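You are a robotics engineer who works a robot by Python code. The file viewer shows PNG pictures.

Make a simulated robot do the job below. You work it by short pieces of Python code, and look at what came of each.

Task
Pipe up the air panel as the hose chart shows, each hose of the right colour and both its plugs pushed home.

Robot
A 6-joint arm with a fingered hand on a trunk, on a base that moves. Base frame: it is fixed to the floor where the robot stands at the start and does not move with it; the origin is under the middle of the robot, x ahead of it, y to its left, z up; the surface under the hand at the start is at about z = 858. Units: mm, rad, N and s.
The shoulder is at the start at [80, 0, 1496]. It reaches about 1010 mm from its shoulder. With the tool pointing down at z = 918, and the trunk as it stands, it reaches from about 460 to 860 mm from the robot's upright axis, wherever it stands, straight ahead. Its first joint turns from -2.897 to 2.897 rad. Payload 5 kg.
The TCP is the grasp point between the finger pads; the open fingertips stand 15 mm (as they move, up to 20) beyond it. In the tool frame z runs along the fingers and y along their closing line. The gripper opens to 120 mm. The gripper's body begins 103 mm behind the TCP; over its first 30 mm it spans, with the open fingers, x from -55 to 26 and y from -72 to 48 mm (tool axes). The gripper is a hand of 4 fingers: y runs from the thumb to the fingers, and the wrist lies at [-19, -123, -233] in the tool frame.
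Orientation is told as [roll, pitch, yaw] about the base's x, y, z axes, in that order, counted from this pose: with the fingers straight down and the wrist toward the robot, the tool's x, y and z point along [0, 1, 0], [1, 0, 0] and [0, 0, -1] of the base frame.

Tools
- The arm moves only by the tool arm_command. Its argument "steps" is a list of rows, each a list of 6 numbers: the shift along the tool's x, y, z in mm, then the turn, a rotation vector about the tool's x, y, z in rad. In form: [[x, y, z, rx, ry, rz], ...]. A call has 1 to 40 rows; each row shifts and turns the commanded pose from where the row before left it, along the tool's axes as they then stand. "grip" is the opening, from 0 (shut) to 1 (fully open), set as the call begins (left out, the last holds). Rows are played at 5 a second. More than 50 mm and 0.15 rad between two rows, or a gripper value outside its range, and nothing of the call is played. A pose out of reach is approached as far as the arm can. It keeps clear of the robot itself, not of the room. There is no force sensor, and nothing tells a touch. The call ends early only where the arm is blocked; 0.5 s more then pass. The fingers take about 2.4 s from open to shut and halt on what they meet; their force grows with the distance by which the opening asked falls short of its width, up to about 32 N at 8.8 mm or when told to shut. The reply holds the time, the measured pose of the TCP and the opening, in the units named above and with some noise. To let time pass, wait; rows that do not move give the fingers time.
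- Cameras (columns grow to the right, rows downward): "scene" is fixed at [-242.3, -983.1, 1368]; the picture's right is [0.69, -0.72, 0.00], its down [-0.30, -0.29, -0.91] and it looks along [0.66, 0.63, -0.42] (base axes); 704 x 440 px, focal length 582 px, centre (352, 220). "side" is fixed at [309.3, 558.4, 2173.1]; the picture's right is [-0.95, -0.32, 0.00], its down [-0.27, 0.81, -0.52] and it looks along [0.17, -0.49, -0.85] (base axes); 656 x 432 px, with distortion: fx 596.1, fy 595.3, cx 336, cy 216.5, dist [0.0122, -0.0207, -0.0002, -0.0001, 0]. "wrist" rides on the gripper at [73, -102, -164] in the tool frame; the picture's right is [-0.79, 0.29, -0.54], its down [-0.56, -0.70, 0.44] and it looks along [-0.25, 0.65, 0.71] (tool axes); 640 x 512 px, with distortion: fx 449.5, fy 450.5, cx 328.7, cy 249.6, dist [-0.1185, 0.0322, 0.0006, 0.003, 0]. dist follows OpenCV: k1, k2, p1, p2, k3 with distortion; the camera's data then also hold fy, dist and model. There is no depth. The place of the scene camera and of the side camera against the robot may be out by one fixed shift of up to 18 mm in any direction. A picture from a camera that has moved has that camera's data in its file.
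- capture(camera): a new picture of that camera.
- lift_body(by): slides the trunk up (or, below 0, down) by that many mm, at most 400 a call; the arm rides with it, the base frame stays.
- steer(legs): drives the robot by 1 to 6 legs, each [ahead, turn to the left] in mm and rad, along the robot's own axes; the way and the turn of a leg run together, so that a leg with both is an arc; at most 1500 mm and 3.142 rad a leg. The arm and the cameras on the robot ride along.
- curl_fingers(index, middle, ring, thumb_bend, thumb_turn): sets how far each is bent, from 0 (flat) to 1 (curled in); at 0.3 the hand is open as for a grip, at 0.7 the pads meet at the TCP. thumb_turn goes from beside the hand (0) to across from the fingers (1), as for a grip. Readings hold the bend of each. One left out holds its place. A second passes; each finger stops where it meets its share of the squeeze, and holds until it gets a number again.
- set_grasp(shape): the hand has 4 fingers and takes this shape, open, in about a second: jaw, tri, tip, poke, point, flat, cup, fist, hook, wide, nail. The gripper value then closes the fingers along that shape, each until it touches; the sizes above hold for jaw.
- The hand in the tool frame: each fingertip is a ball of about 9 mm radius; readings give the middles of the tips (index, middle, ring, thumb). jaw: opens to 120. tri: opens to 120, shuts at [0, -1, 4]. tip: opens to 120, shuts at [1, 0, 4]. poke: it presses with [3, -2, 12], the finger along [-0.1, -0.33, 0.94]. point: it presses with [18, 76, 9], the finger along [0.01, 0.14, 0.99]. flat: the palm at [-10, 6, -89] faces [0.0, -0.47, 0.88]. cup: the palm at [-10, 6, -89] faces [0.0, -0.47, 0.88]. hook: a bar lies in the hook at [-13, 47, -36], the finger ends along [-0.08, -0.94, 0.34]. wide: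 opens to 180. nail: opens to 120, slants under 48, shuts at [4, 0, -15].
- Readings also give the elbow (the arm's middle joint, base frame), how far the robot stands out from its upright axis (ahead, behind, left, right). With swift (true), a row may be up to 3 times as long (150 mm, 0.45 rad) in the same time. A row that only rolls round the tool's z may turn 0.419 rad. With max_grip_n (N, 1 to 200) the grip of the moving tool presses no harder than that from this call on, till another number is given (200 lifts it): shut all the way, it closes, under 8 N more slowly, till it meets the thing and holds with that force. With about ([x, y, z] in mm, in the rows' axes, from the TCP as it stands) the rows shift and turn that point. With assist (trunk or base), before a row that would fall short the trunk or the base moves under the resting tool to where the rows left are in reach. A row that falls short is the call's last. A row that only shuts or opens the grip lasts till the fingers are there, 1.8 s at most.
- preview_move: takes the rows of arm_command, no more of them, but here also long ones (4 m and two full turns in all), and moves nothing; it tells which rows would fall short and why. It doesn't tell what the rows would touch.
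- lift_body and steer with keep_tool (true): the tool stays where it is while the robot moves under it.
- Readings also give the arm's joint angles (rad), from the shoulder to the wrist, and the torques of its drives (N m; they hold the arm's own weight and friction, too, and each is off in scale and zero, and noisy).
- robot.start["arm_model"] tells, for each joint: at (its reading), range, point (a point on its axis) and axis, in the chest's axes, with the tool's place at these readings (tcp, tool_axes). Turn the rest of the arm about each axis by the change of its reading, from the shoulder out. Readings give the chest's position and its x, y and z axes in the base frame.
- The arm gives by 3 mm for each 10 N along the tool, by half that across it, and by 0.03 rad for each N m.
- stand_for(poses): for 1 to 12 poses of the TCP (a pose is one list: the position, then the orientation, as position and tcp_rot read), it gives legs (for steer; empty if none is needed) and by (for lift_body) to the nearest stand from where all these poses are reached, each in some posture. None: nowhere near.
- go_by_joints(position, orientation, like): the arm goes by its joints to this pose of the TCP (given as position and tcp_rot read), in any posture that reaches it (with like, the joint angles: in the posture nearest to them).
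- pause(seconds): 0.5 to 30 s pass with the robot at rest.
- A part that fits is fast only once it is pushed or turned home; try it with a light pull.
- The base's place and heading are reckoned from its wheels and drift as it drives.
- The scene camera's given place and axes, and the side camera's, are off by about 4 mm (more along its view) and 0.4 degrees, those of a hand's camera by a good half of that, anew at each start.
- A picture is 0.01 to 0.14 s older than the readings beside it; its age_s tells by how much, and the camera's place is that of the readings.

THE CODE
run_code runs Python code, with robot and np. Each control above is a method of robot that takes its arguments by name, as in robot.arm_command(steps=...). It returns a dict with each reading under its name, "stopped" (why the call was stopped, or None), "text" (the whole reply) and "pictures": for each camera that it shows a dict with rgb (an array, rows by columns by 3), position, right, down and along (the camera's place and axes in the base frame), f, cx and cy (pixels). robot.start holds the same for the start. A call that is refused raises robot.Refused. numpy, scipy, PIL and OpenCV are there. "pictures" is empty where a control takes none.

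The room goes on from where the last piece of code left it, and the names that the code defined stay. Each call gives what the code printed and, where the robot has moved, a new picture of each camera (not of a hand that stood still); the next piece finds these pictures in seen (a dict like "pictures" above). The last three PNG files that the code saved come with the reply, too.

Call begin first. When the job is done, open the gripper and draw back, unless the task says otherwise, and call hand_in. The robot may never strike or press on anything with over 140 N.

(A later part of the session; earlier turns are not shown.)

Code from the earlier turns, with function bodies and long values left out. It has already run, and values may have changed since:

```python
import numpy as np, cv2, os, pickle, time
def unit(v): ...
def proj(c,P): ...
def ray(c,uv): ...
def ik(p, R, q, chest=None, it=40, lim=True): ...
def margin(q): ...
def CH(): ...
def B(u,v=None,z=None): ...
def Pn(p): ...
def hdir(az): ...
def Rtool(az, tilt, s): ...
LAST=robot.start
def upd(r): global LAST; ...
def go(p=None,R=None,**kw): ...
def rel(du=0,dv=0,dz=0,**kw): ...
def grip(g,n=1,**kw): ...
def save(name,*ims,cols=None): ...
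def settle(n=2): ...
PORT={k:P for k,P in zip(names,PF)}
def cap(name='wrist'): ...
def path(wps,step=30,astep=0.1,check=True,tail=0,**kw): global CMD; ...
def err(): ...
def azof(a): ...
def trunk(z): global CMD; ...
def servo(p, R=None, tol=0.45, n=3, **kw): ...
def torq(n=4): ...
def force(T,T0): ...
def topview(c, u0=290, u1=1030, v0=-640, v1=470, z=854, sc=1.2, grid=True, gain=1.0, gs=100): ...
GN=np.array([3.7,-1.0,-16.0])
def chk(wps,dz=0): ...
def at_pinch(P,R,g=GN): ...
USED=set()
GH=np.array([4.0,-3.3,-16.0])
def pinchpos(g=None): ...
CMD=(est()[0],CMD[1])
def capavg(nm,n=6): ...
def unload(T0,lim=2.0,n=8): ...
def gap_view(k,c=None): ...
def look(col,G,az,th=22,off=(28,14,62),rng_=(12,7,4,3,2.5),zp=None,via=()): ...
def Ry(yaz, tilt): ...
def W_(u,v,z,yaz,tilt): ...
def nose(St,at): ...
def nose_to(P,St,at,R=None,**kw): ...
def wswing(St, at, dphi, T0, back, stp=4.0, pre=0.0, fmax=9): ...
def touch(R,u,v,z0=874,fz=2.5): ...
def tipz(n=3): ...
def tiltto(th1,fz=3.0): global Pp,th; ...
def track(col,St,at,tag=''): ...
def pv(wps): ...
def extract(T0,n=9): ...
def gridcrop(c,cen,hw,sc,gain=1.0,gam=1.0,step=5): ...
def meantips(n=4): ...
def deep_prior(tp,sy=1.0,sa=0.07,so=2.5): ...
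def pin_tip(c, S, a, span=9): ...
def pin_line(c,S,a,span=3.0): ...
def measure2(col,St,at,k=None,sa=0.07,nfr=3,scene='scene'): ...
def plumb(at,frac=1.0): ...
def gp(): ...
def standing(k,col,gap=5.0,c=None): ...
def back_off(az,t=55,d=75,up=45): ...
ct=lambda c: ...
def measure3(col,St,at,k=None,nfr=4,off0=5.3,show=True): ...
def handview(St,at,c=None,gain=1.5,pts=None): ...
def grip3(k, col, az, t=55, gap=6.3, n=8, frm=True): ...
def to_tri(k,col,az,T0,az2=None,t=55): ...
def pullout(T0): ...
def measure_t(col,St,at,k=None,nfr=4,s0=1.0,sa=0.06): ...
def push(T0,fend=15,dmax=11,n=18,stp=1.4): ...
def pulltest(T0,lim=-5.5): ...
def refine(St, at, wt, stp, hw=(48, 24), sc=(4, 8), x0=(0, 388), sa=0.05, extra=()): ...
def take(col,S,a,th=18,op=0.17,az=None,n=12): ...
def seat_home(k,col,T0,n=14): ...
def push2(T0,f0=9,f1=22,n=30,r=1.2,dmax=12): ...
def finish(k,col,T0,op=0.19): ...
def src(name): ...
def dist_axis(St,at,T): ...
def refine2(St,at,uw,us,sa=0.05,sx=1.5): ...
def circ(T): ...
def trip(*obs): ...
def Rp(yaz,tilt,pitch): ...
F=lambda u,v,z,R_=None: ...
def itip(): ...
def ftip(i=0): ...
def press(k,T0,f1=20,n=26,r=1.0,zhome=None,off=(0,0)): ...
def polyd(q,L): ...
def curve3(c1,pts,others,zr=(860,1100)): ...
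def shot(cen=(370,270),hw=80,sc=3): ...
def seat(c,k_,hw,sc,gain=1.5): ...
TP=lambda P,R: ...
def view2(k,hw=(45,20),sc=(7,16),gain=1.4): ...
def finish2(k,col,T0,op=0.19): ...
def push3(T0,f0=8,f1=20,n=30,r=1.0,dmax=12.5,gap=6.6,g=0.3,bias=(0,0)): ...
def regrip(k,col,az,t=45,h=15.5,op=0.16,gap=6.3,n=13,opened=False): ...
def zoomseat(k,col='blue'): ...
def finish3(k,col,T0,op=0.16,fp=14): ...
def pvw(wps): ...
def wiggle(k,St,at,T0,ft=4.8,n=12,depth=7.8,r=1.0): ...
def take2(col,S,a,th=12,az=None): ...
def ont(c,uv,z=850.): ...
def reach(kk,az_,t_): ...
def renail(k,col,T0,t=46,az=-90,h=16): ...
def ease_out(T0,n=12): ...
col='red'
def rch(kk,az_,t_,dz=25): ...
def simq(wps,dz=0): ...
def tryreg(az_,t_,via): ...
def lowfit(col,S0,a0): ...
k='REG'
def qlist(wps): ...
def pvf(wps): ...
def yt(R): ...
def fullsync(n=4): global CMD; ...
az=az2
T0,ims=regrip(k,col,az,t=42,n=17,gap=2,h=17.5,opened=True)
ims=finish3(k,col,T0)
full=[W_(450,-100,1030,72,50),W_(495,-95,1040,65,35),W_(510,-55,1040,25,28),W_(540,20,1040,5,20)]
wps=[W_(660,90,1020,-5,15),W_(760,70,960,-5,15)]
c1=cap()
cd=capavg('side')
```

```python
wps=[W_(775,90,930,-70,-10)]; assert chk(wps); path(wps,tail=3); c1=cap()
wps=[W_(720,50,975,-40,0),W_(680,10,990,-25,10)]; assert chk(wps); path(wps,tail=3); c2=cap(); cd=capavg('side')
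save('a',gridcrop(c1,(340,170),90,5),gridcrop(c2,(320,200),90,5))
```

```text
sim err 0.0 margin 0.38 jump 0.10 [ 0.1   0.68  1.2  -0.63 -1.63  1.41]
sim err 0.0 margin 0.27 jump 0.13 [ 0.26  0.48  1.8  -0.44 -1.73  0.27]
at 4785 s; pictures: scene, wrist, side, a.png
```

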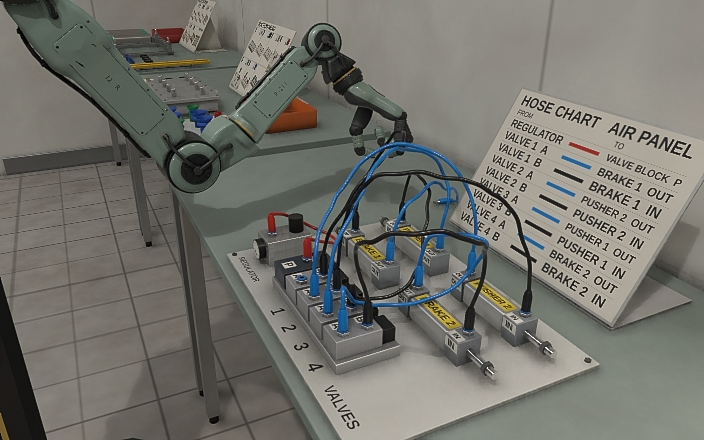

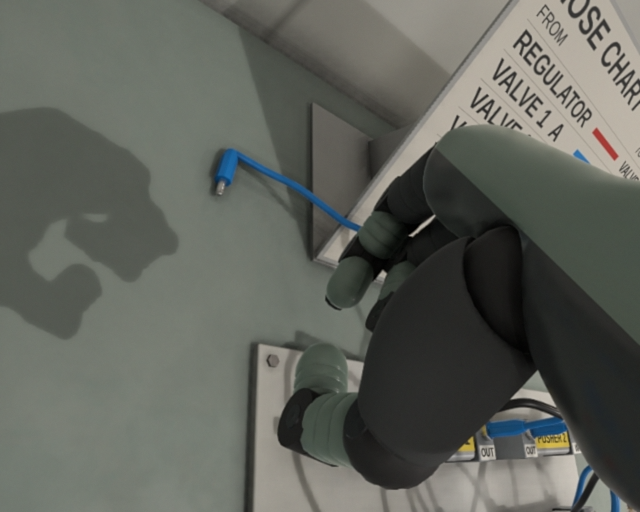

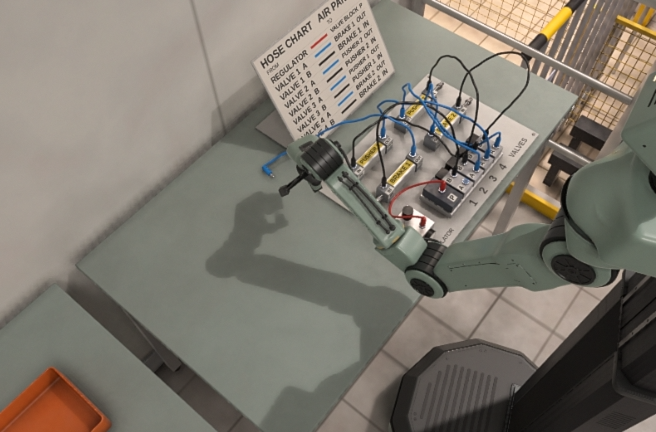

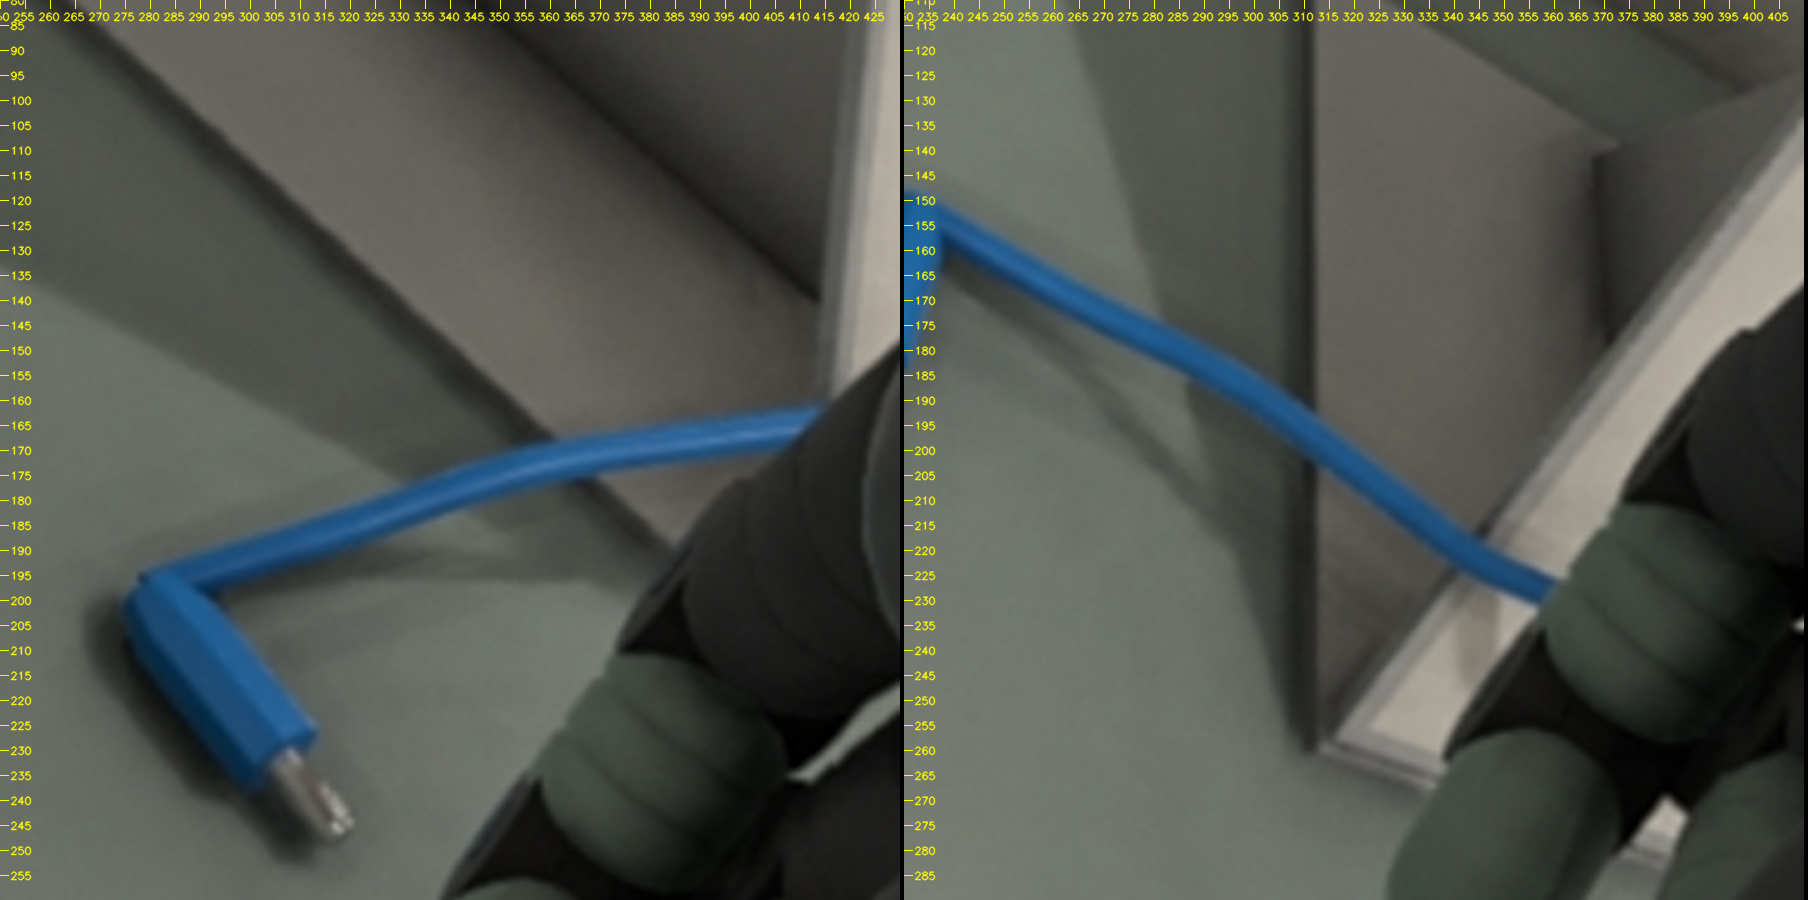

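```python
Lb=np.array([(232,151),(245,158),(260,167),(280,178),(300,190),(320,204),(340,218),(350,224),(360,228)],float)
HB=curve3(c1,[(283,197.5),(300,191.5),(320,184.5),(340,177),(360,172),(380,168.5),(400,166),(412,165)],[(c2,Lb)],zr=(850,960)); print(HB)
for uv in [(312,259),(312,105)]:
    o_,d_=ray(c2,np.array(uv,float)); print('foot',Pn(o_+d_*(852-o_[2])/d_[2]).round(0))
for yz,tl in ((-20,15),(-20,25),(-25,20),(-20,5)):
    w=[W_(800,10,930,yz,tl),W_(845,-40,900,yz,tl),W_(845,-40,868,yz,tl)]; p_,R_=w[-1]
    print(yz,tl,simq(w),pvf(w),'wrist',Pn(p_+R_@np.array([-19,-123,-233.])).round(0),'ringside',Pn(p_+R_@np.array([-60,50,-90.])).round(0),Pn(p_+R_@np.array([-47,40,-35.])).round(0))
```

```text
[[860.  -7. 860.   0.]
 [855. -18. 864.   0.]
 [850. -34. 868.   0.]
 [845. -50. 872.   0.]
 [837. -62. 878.   0.]
 [829. -74. 884.   0.]
 [819. -84. 891.   0.]
 [813. -88. 896.   0.]]
foot [793. -98. 852.]
foot [ 973. -101.  852.]
-20 15 0/0.34/0.14 ok wrist [ 744.   33. 1084.] ringside [880. -98. 956.] [871. -96. 900.]
-20 25 0/0.34/0.18 ok wrist [ 757.   68. 1074.] ringside [886. -83. 962.] [873. -91. 907.]
-25 20 0/0.33/0.18 ok wrist [ 759.   58. 1080.] ringside [879. -94. 959.] [867. -96. 903.]
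-20 5 0/0.34/0.13 ok wrist [ 731.   -3. 1086.] ringside [ 875. -112.  947.] [ 869. -101.  891.]
at 4785 s; pictures: scene, wrist, side
```

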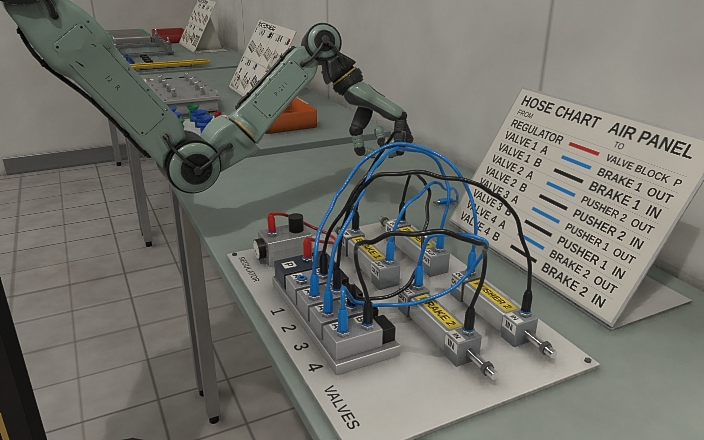

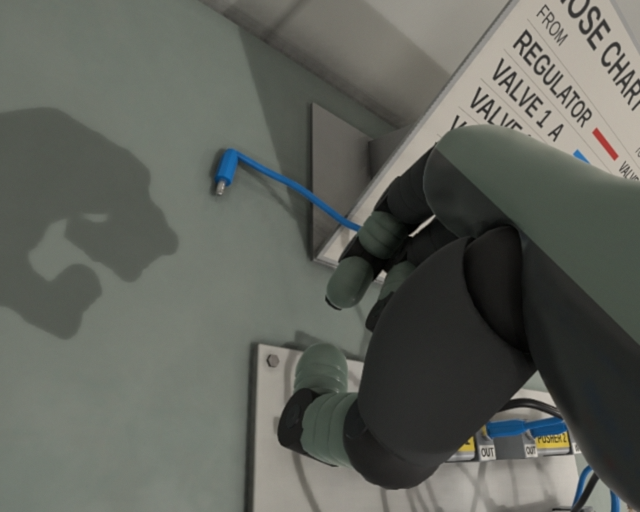

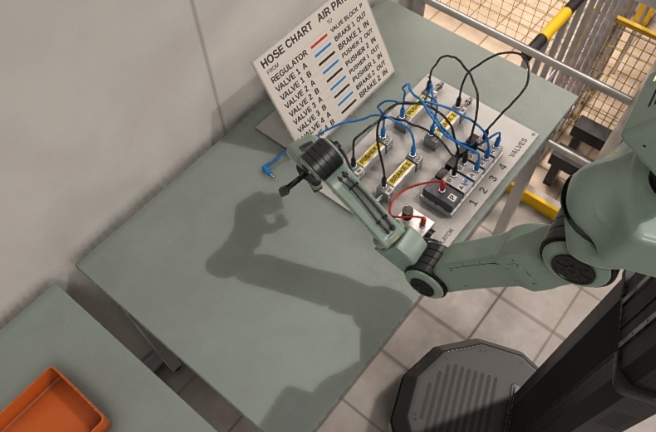

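```python
Gh=B(851,-31,868.5); R=Ry(-14,20)
print([Pn(Gh-R@GN+R@np.array(x_)).round(0) for x_ in ([-60,50,-90.],[-47,40,-35.],[-60,-40,-130.],[0,-80,-80.])])
grip(0.16,max_grip_n=200)
wps=[W_(780,30,950,-18,18),at_pinch(Gh+B(0,18,40),R),at_pinch(Gh+B(0,5,14),R)]
assert chk(wps+[at_pinch(Gh,R)]); path(wps,step=15,tail=2); T0=torq(3)
print(servo(Gh-R@GN,R,step=4,check=False),force(torq(2),T0))
c=cap(); im=gridcrop(c,(320,320),60,6); 
im2=c['rgb'].copy()
for P_ in HB: cv2.circle(im2,tuple(np.round(proj(c,B(*P_[:3]))[0]).astype(int)),2,(255,255,0),-1)
save('a',im,cv2.resize(im2[260:380,260:380],None,fx=6,fy=6))
```

```text
[array([892., -77., 960.]), array([881., -81., 904.]), array([808., -42., 997.]), array([779.,   6., 930.])]
sim err 0.0 margin 0.34 jump 0.14 [ 0.32  0.85  0.7  -0.52 -1.03  0.31]
[-0.13 -0.35  0.19] [-0.33  0.32  0.13]
at 4793 s; pictures: scene, wrist, side, a.png
```

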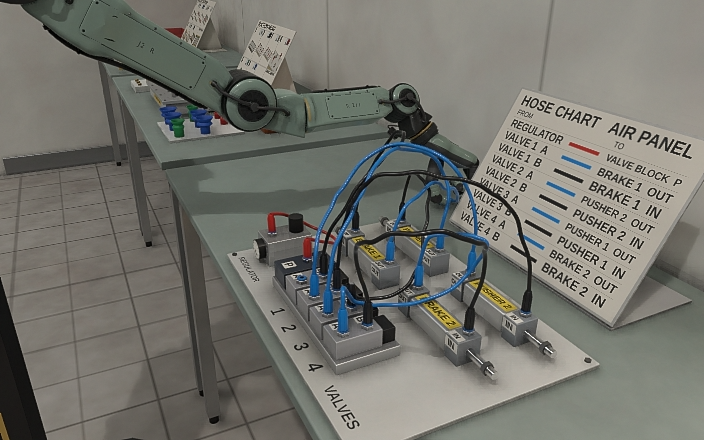

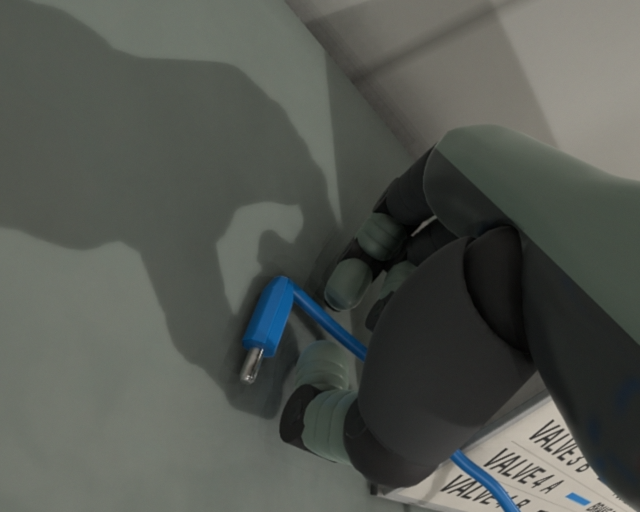

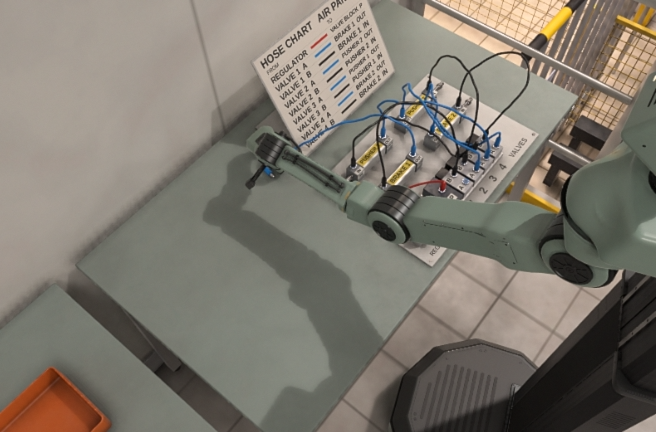

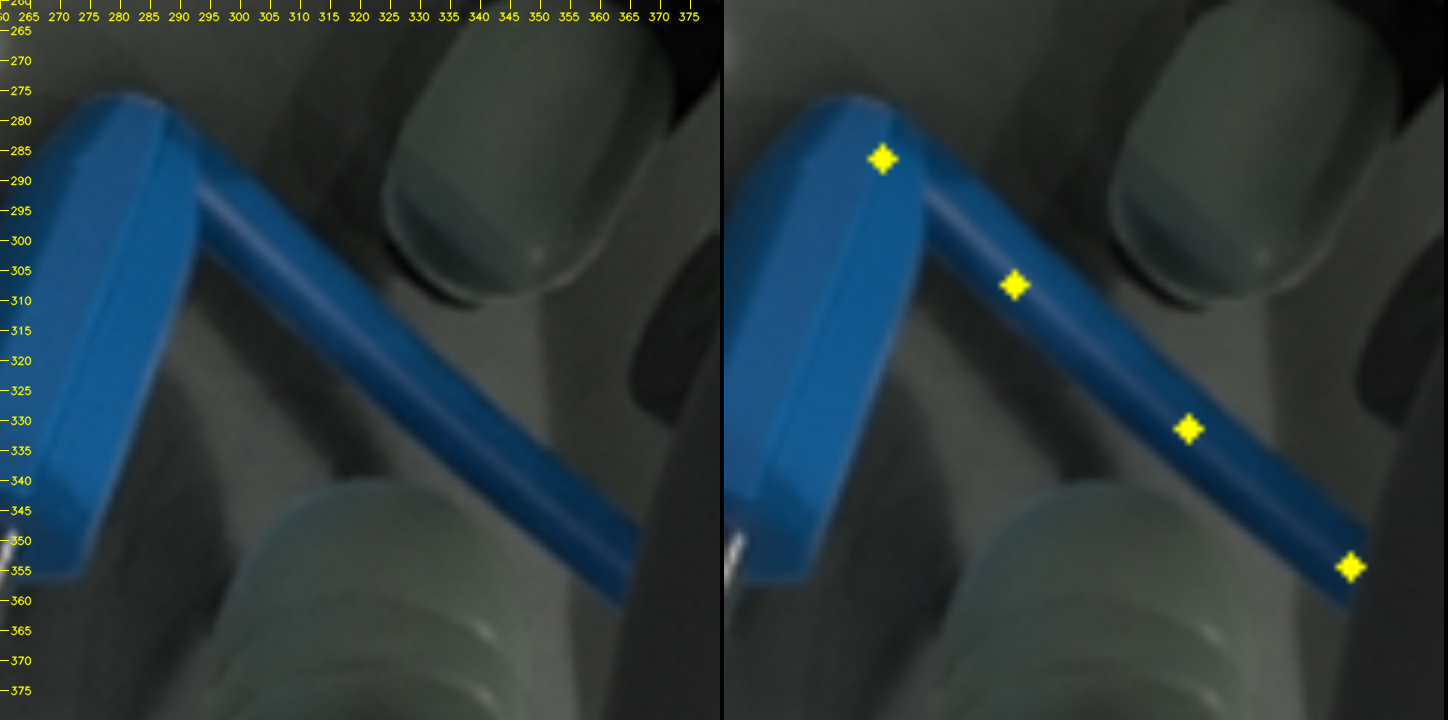

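```python
rel(dz=-2,check=False,tail=1); grip(0,max_grip_n=5); settle(2); print(LAST['gripper_width'],force(torq(2),T0))
c1=cap()
rel(dv=6,dz=25,step=6,check=False); 
wps=[W_(830,5,925,-18,15),W_(768,92,925,-28,10)]; print(simq(wps)); path(wps,step=10,tail=4)
c2=cap(); cs=capavg('scene'); save('a',gridcrop(c1,(310,320),70,4),gridcrop(c2,(310,320),70,4),gridcrop(cs,(395,175),35,8))
```

```text
0.0 [-0.25  0.35  0.01]
0/0.51/0.12
at 4802 s; pictures: scene, wrist, side, a.png
```

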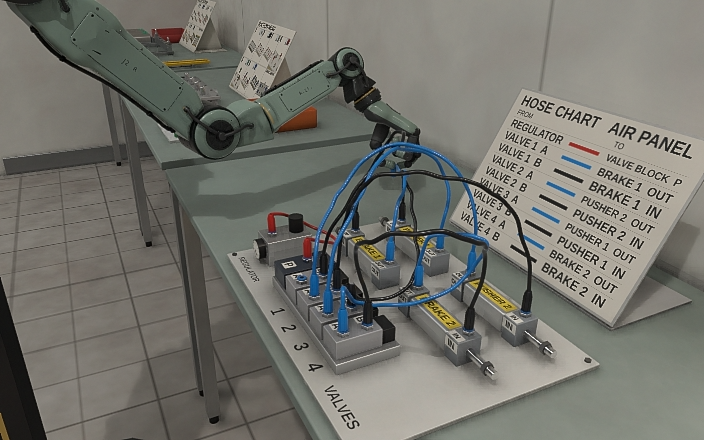

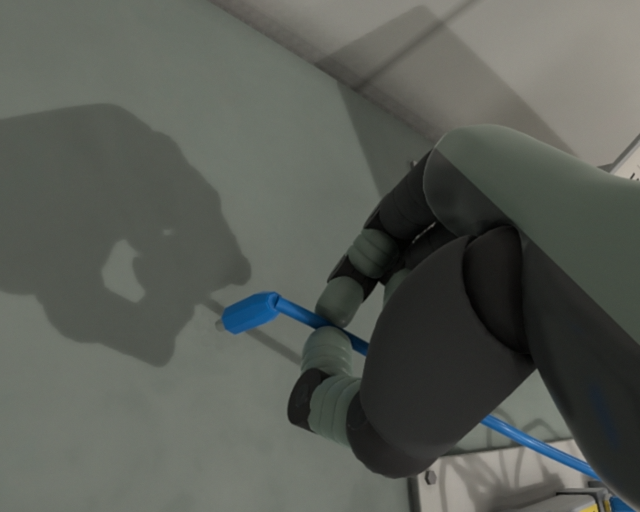

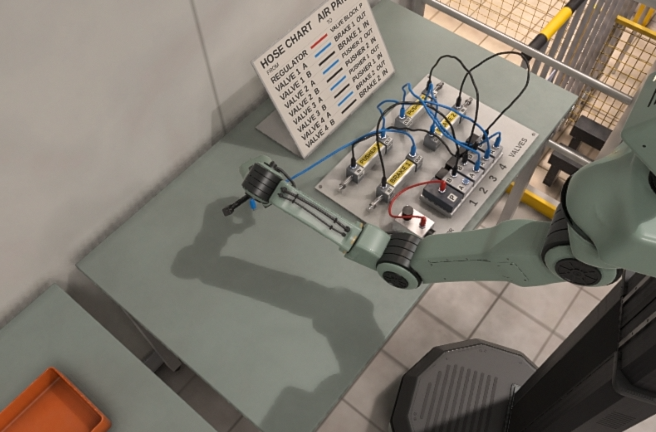

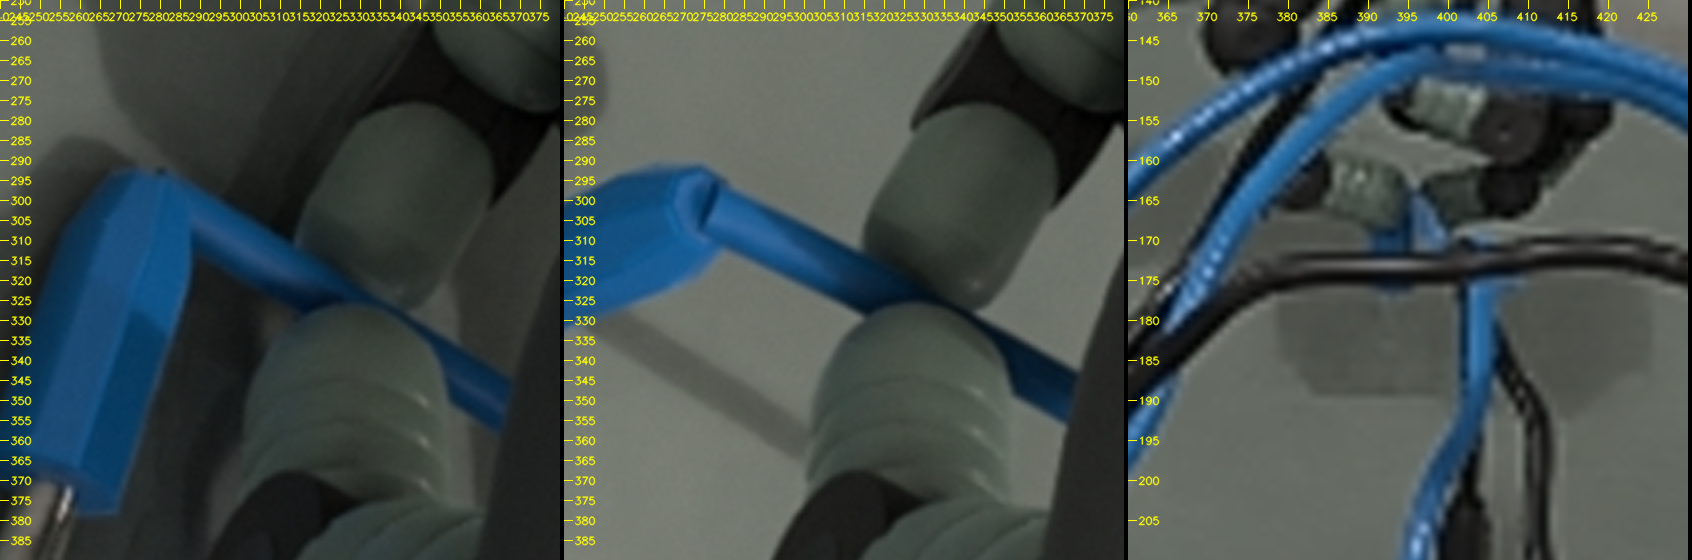

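```python
wps=[W_(772,99,915,-28,8),W_(772,99,898,-28,6),W_(762,82,886,-28,4),W_(748,60,870,-28,2),W_(745,55,865,-28,2)]
print(simq(wps)); path(wps,step=5,tail=2); c1=cap()
grip(0.16,max_grip_n=200); settle(1); rel(dz=25,step=8,check=False); rel(dz=35,dv=10,step=15,tail=2)
c=cap(); save('a',gridcrop(c1,(290,320),80,3),topview(c,700,820,20,140,z=856.5,sc=4,gs=50))
```

```text
0/0.55/0.06
at 4810 s; pictures: scene, wrist, side, a.png
```

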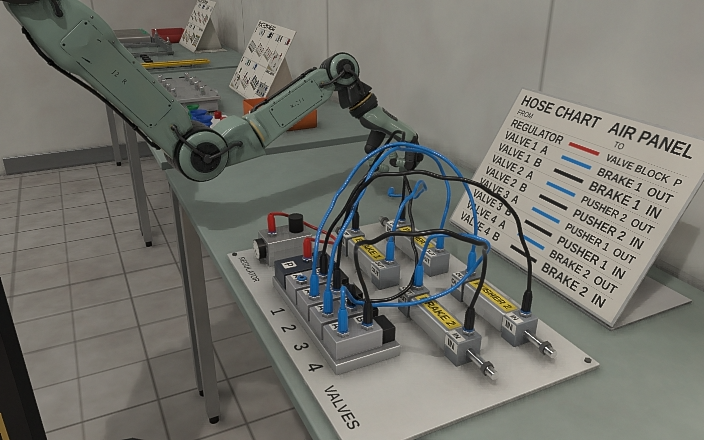

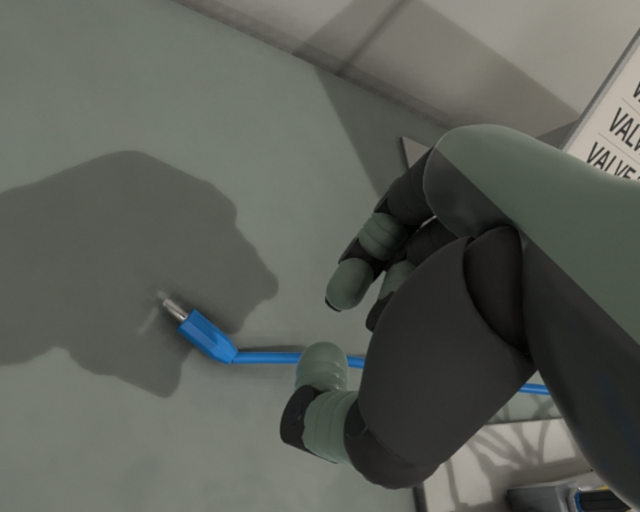

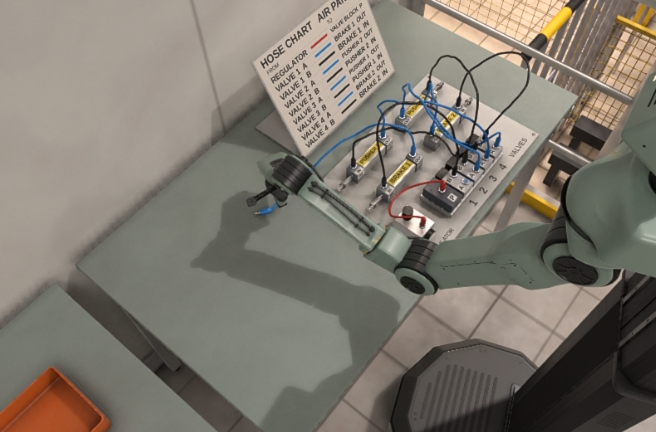

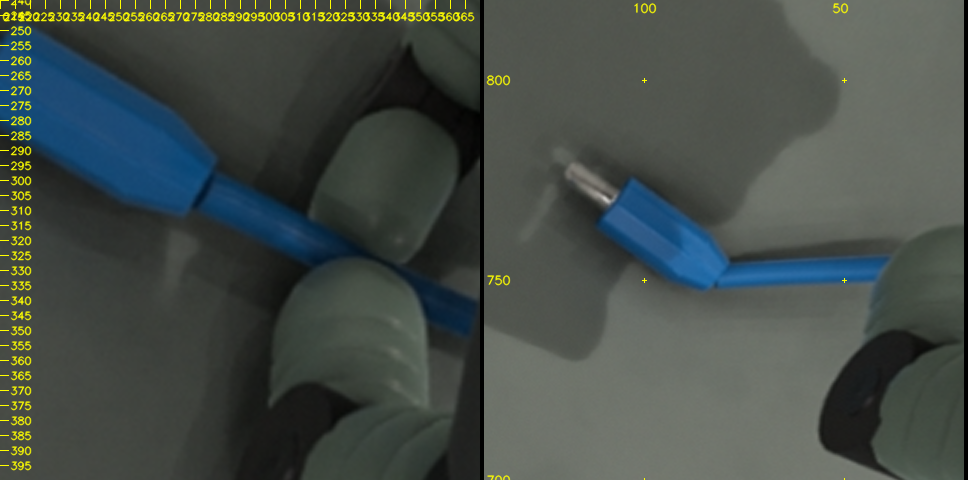

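```python
col='blue'; S,a,im,c=look(col,B(761,95,856.5),55,th=25)
R=Rtool(azof(a),25,-1); G=S-a*15.5; G[2]=S[2]+4.2; p=G-R@GN
grip(0.17,max_grip_n=200)
go(p+[0,0,25],R,step=15); servo(p+[0,0,9],R,tol=0.6,step=8); go(CMD[0]+[0,0,-4],check=False,tail=1); T0=torq(4)
for i in range(12):
    e=Pn(G-pinchpos()); go(CMD[0]+B(0.5*np.clip(e[0],-1,1),0.5*np.clip(e[1],-1,1),-1.3),check=False); f=force(torq(2),T0)
    if f[2]>3.5 or pinchpos()[2]<S[2]+0.5: break
print(f); S,a,im2=lowfit(col,S,a); save('a',im,im2)
```

```text
sim err 0.0 margin 0.54 jump 0.10 [ 0.26  0.38  1.45 -0.14 -1.08  0.86]
plug [769.85 108.14 856.59] 54.4 71 71 0.26
[0.09 0.5  4.22]
plug [770.34 102.78 856.56] 46.7 59 0.57 pinch behind shoulder 11.9 side 1.5 up 4.2
at 4825 s; pictures: scene, wrist, side, a.png
```

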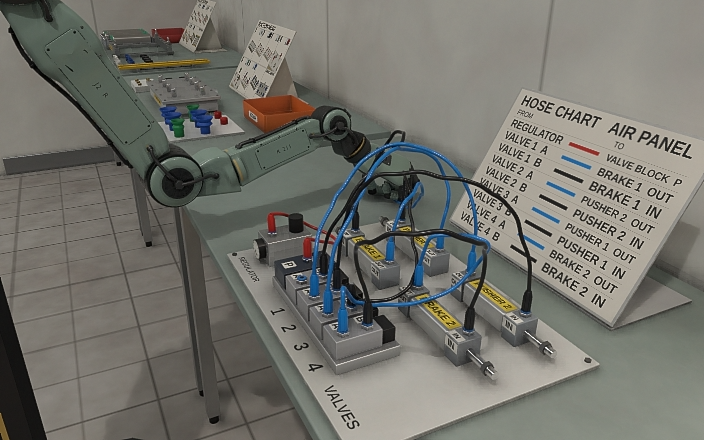

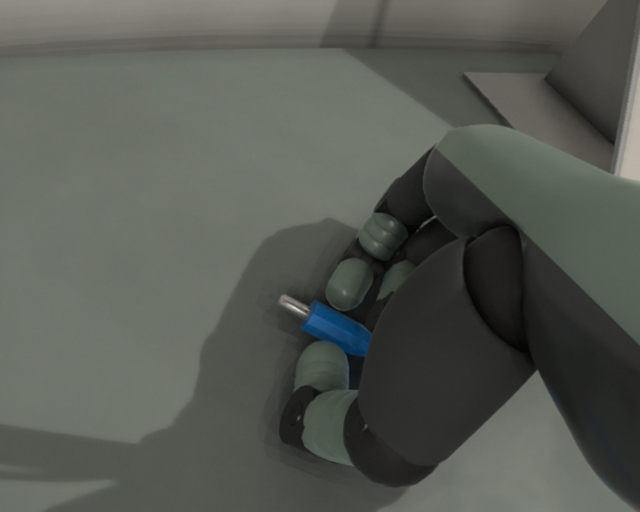

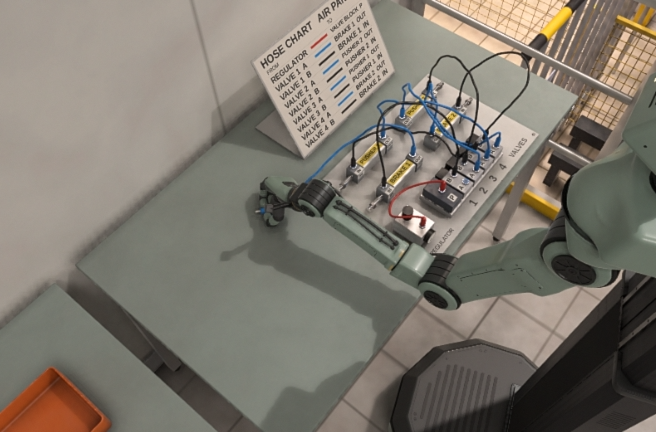

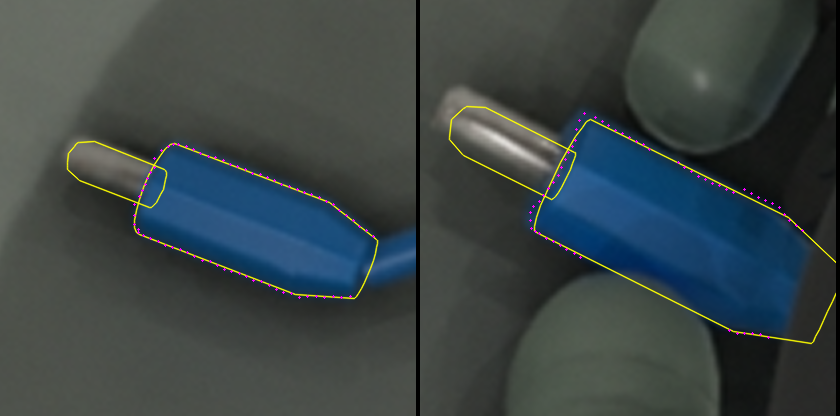

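```python
rel(dz=14,step=5,check=False,tail=2)
S,a,im=lowfit(col,S,a)
R=Rtool(azof(a),19,-1); G=S-a*16; G[2]=S[2]+4.2; p=G-R@GN
servo(p+[0,0,9],R,tol=0.6,step=5); go(CMD[0]+[0,0,-4],check=False,tail=1); T0=torq(4)
for i in range(12):
    e=Pn(G-pinchpos()); go(CMD[0]+B(0.5*np.clip(e[0],-1,1),0.5*np.clip(e[1],-1,1),-1.3),check=False); f=force(torq(2),T0)
    if f[2]>3.5 or pinchpos()[2]<S[2]+0.5: break
print(f); S,a,im2=lowfit(col,S,a); save('a',im,im2)
qs=np.array([1.33,-0.4,0,1.78,1.25,-1.28,-2.9])
for cz in (1545,1450,1400,1360):
    out=[]
    for az_,t_ in ((-30,70),(-30,76),(-45,70),(-45,76),(-45,80),(-60,76)):
        p_,R_=W_(388.4,-271.5,930,az_+90,t_); q_,e_=ik(p_,R_,qs,(np.array([0,0,cz]),np.eye(3)),it=80); out.append('%d/%d:%.0f m%.2f q1 %.2f q2 %.2f'%(az_,t_,e_,margin(q_),q_[0],q_[1]))
    print(cz,out)
```

```text
plug [768.38 107.06 856.48] 54.7 56 0.28 pinch behind shoulder 13.2 side -0.6 up 14.3
[ 0.2  -0.1   3.76]
plug [768.26 106.04 856.42] 54.8 70 0.27 pinch behind shoulder 14.9 side 0.5 up 3.6
1545 ['-30/70:30 m0.00 q1 1.65 q2 -0.11', '-30/76:74 m0.00 q1 1.67 q2 -0.11', '-45/70:11 m0.00 q1 1.57 q2 -0.24', '-45/76:67 m0.00 q1 1.58 q2 -0.25', '-45/80:103 m0.00 q1 1.59 q2 -0.24', '-60/76:79 m0.00 q1 1.38 q2 -0.34']
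1450 ['-30/70:0 m0.17 q1 1.65 q2 -0.16', '-30/76:0 m0.04 q1 1.67 q2 -0.17', '-45/70:0 m0.26 q1 1.57 q2 -0.29', '-45/76:0 m0.09 q1 1.58 q2 -0.31', '-45/80:10 m0.00 q1 1.59 q2 -0.31', '-60/76:0 m0.18 q1 1.39 q2 -0.41']
1400 ['-30/70:0 m0.31 q1 1.65 q2 -0.15', '-30/76:0 m0.18 q1 1.67 q2 -0.17', '-45/70:0 m0.41 q1 1.57 q2 -0.29', '-45/76:0 m0.24 q1 1.58 q2 -0.31', '-45/80:0 m0.12 q1 1.59 q2 -0.32', '-60/76:0 m0.39 q1 1.39 q2 -0.42']
1360 ['-30/70:0 m0.43 q1 1.65 q2 -0.14', '-30/76:0 m0.30 q1 1.67 q2 -0.16', '-45/70:0 m0.40 q1 1.57 q2 -0.28', '-45/76:0 m0.36 q1 1.58 q2 -0.31', '-45/80:0 m0.25 q1 1.59 q2 -0.32', '-60/76:0 m0.37 q1 1.39 q2 -0.42']
at 4838 s; pictures: scene, wrist, side, a.png
```

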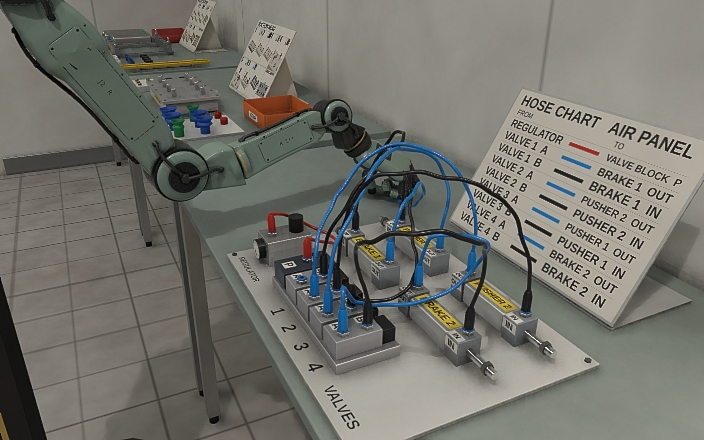

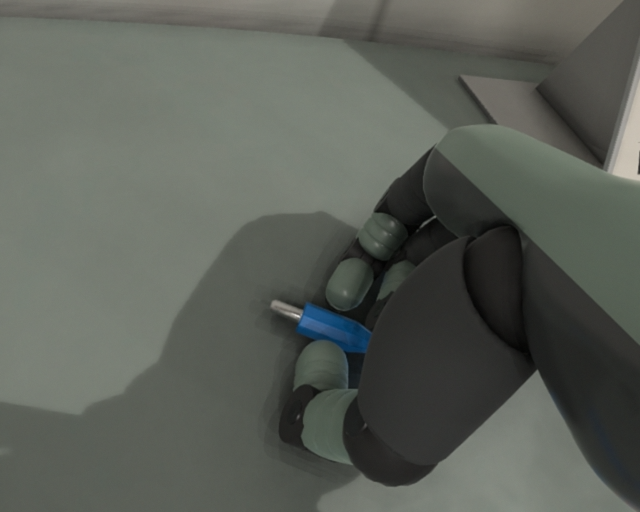

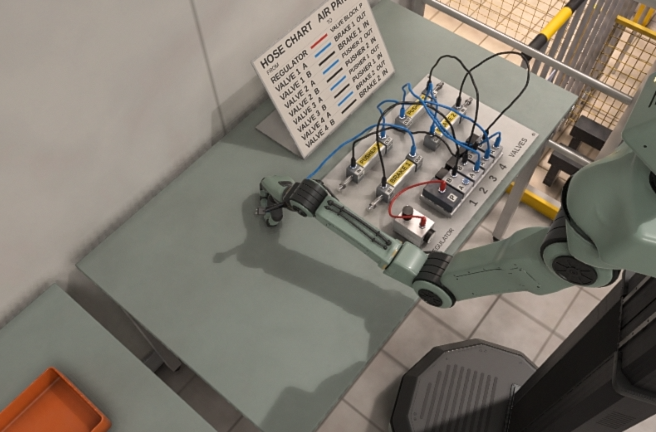

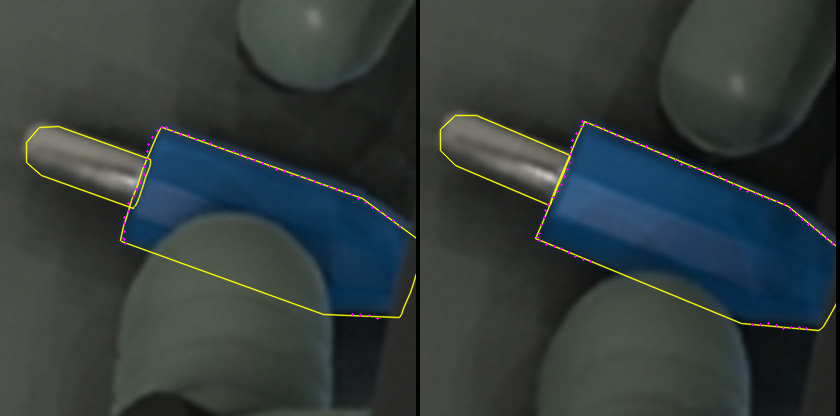

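```python
grip(0,max_grip_n=5); settle(2); print('w',LAST['gripper_width'],force(torq(2),T0))
rel(dz=6,check=False); grip(0,max_grip_n=12); rel(du=-4,dv=-7,dz=14,step=7,check=False,tail=1)
St,at=np.array([16.0,-2.7,-4.0]),unit(np.array([np.cos(0.3),-0.05,np.sin(0.3)]))
St,at,im=track(col,St,at); ims=[im]
wps=[W_(735,70,925,-28,0),W_(690,55,985,-15,30)]; assert chk(wps)
for w in wps:
    path([w],step=15,astep=0.1,tail=1); St,at,im=track(col,St,at); ims.append(im)
save('a',*ims)
```

```text
w 8.3 [0.11 0.64 2.72]
 t4842.7 n52 rms0.35 S [15.73 -2.12 -5.22] phi 26.2 yaw -1.8 grip 15.1 off [-1.83 -0.24  3.69] w 7.1
sim err 0.0 margin 0.32 jump 0.08 [ 0.08  0.52  1.63 -0.71 -1.69  0.09]
 t4844.1 n51 rms0.34 S [15.44 -2.01 -4.87] phi 25.2 yaw -1.7 grip 14.9 off [-2.06 -0.17  4.36] w 6.9
 t4845.8 n49 rms0.41 S [15.25 -1.95 -4.82] phi 24.4 yaw -1.5 grip 14.7 off [-2.14 -0.15  4.7 ] w 6.9
at 4846 s; pictures: scene, wrist, side, a.png
```

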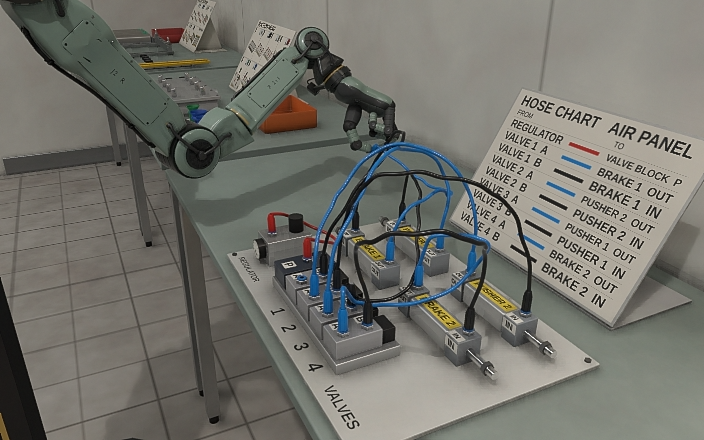

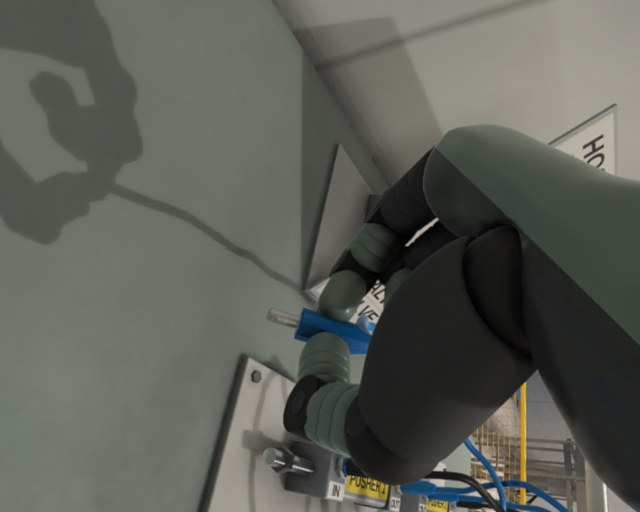

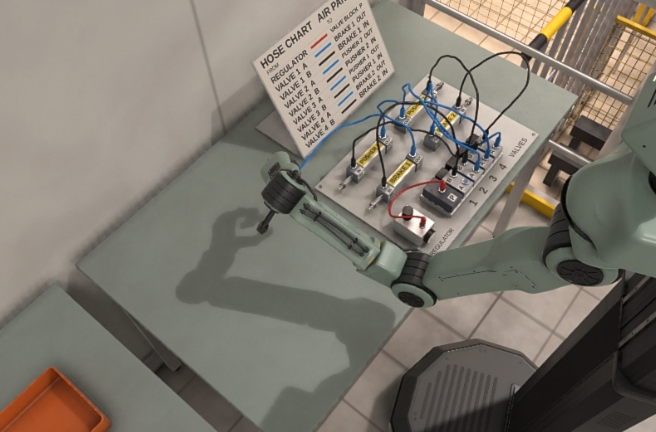

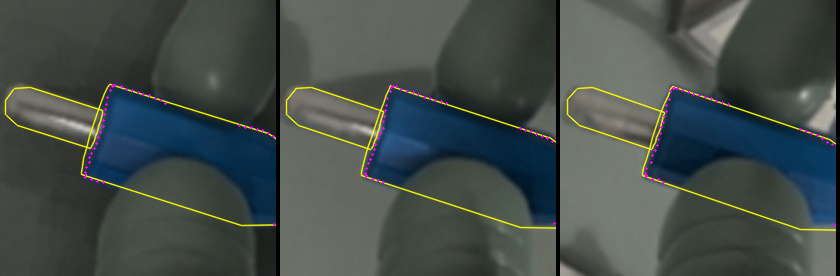

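```python
k='1A'; az=-40
w=[W_(660,35,1040,-10,38)]; assert chk(w); path(w,step=15,tail=1)
trunk(1545); print(err(),yt(CMD[1]))
full=[W_(620,10,1100,0,42),W_(560,-25,1140,12,44),W_(520,-80,1150,30,42),W_(480,-145,1135,55,45),W_(430,-210,1085,58,54),W_(392,-262,1020,52,62),W_(388,-271,980,50,64)]
print(simq(full),pvf(full[:4]),pvw(full))
ims=[]
for w in full[:2]:
    path([w],step=14,astep=0.08,tail=1); St,at,im=track(col,St,at); ims.append(im)
save('a',*ims); cs=capavg('scene'); cd=capavg('side'); save('b',gridcrop(cs,(370,170),110,4),gridcrop(cd,(390,140),80,5.5))
```

```text
sim err 0.0 margin 0.25 jump 0.09 [ 0.07  0.5   1.81 -0.8  -1.76 -0.16]
(array([0., 0., 0.]), array([0., 0., 0.])) (np.float64(-10.1), np.float64(37.9), np.float64(-0.1))
0/0.18/0.16 ok ok
 t4853.3 n48 rms0.55 S [15.14 -2.04 -4.66] phi 24.0 yaw -1.6 grip 14.6 off [-2.22 -0.24  4.97] w 7.0
 t4855.8 n48 rms0.53 S [15.15 -2.05 -4.9 ] phi 23.5 yaw -1.6 grip 14.4 off [-2.14 -0.24  4.9 ] w 7.0
at 4856 s; pictures: scene, wrist, side, a.png, b.png
```

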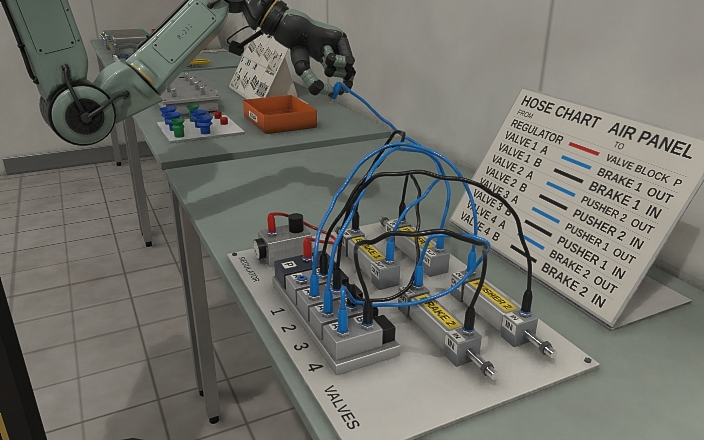

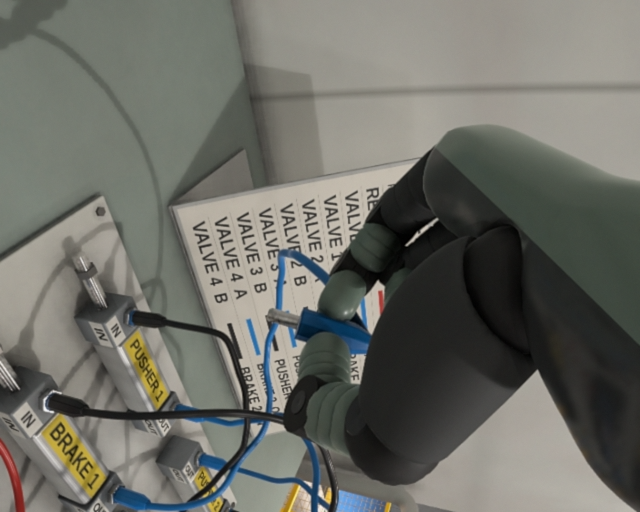

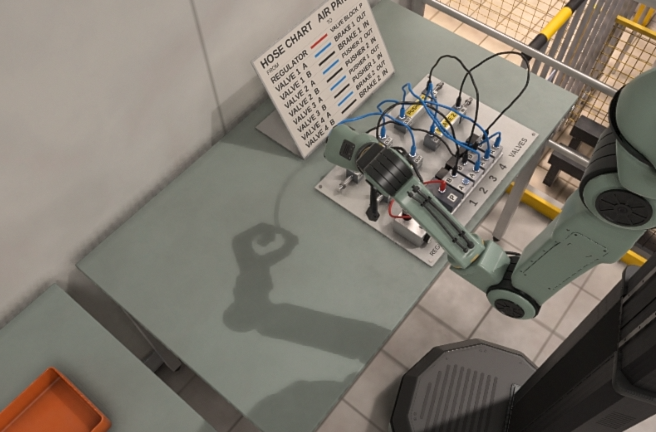

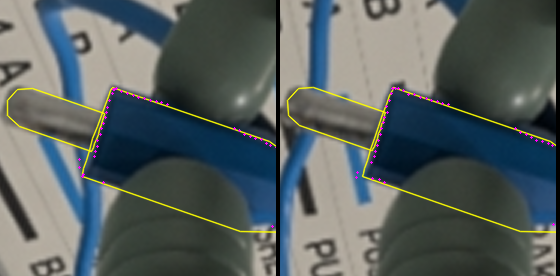

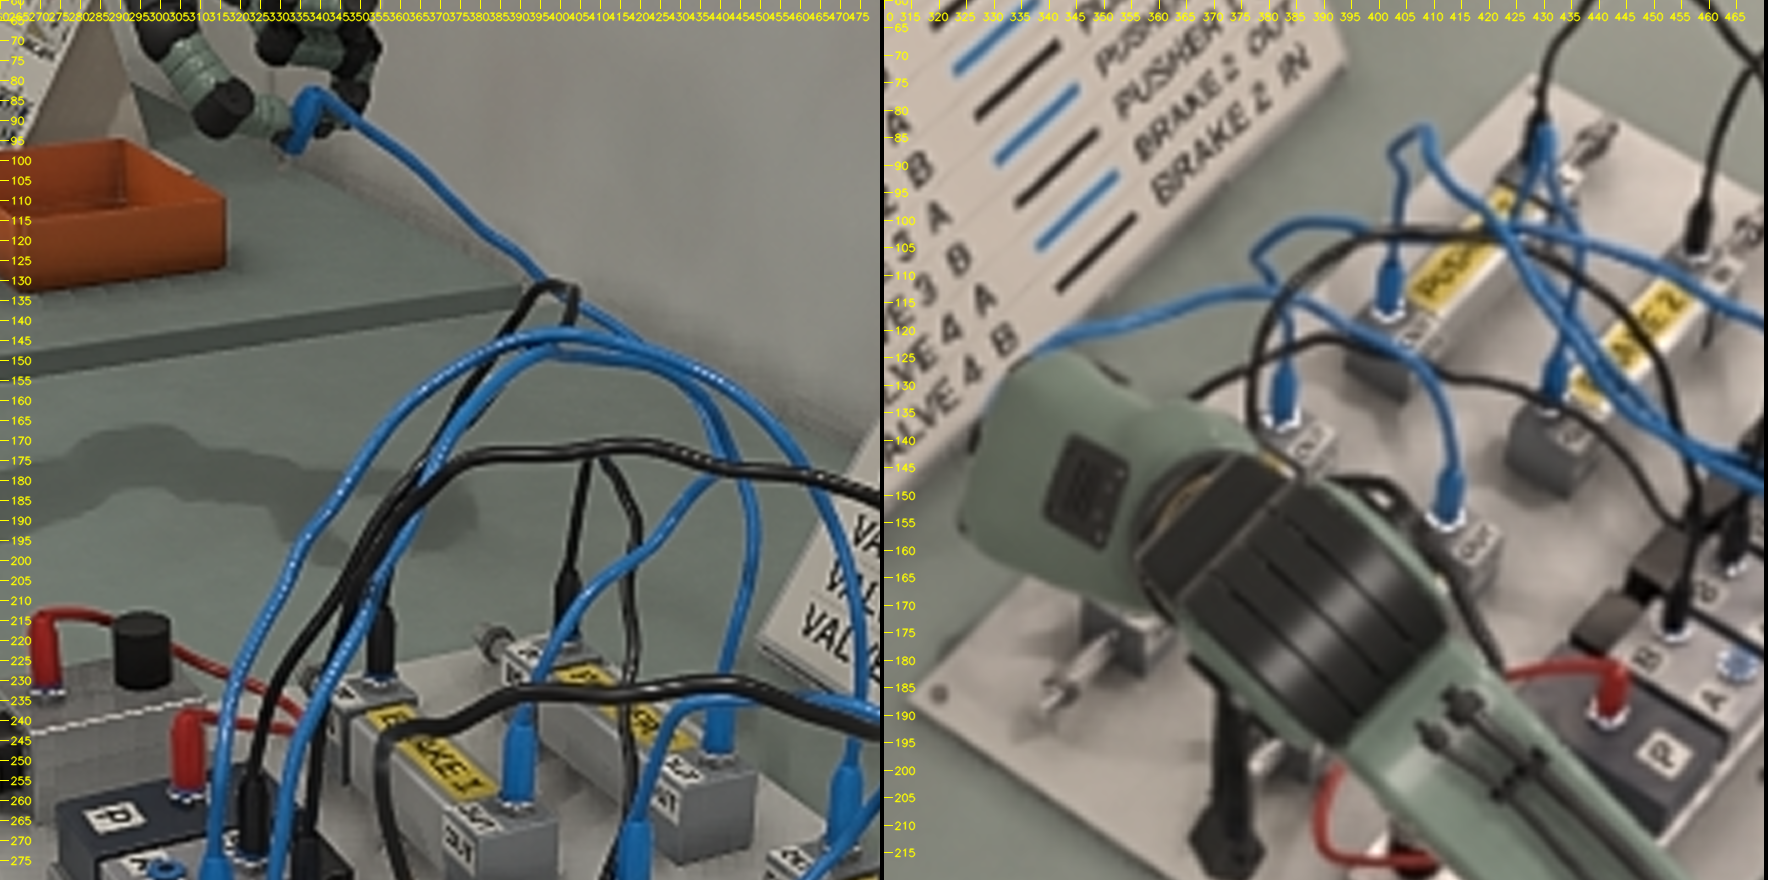

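```python
ims=[]
for w in full[2:5]:
    path([w],step=12,astep=0.07,tail=1); St,at,im=track(col,St,at); ims.append(im)
save('a',*ims); cs=capavg('scene'); cd=capavg('side'); save('b',gridcrop(cs,(370,170),110,4),gridcrop(cd,(410,140),80,5.5))
```

```text
t4857.4 n49 rms0.44 S [15.66 -2.11 -5.21] phi 17.9 yaw -3.9 grip 13.5 off [-2.   -0.19  6.15] w 6.2
 t4859.5 n47 rms0.52 S [15.77 -2.34 -5.16] phi 18.4 yaw -4.5 grip 13.7 off [-2.03 -0.26  6.03] w 6.3
 t4861.7 n47 rms0.47 S [15.76 -2.3  -4.66] phi 16.0 yaw -3.9 grip 14.4 off [-2.28 -0.41  7.86] w 6.4
at 4862 s; pictures: scene, wrist, side, a.png, b.png
```

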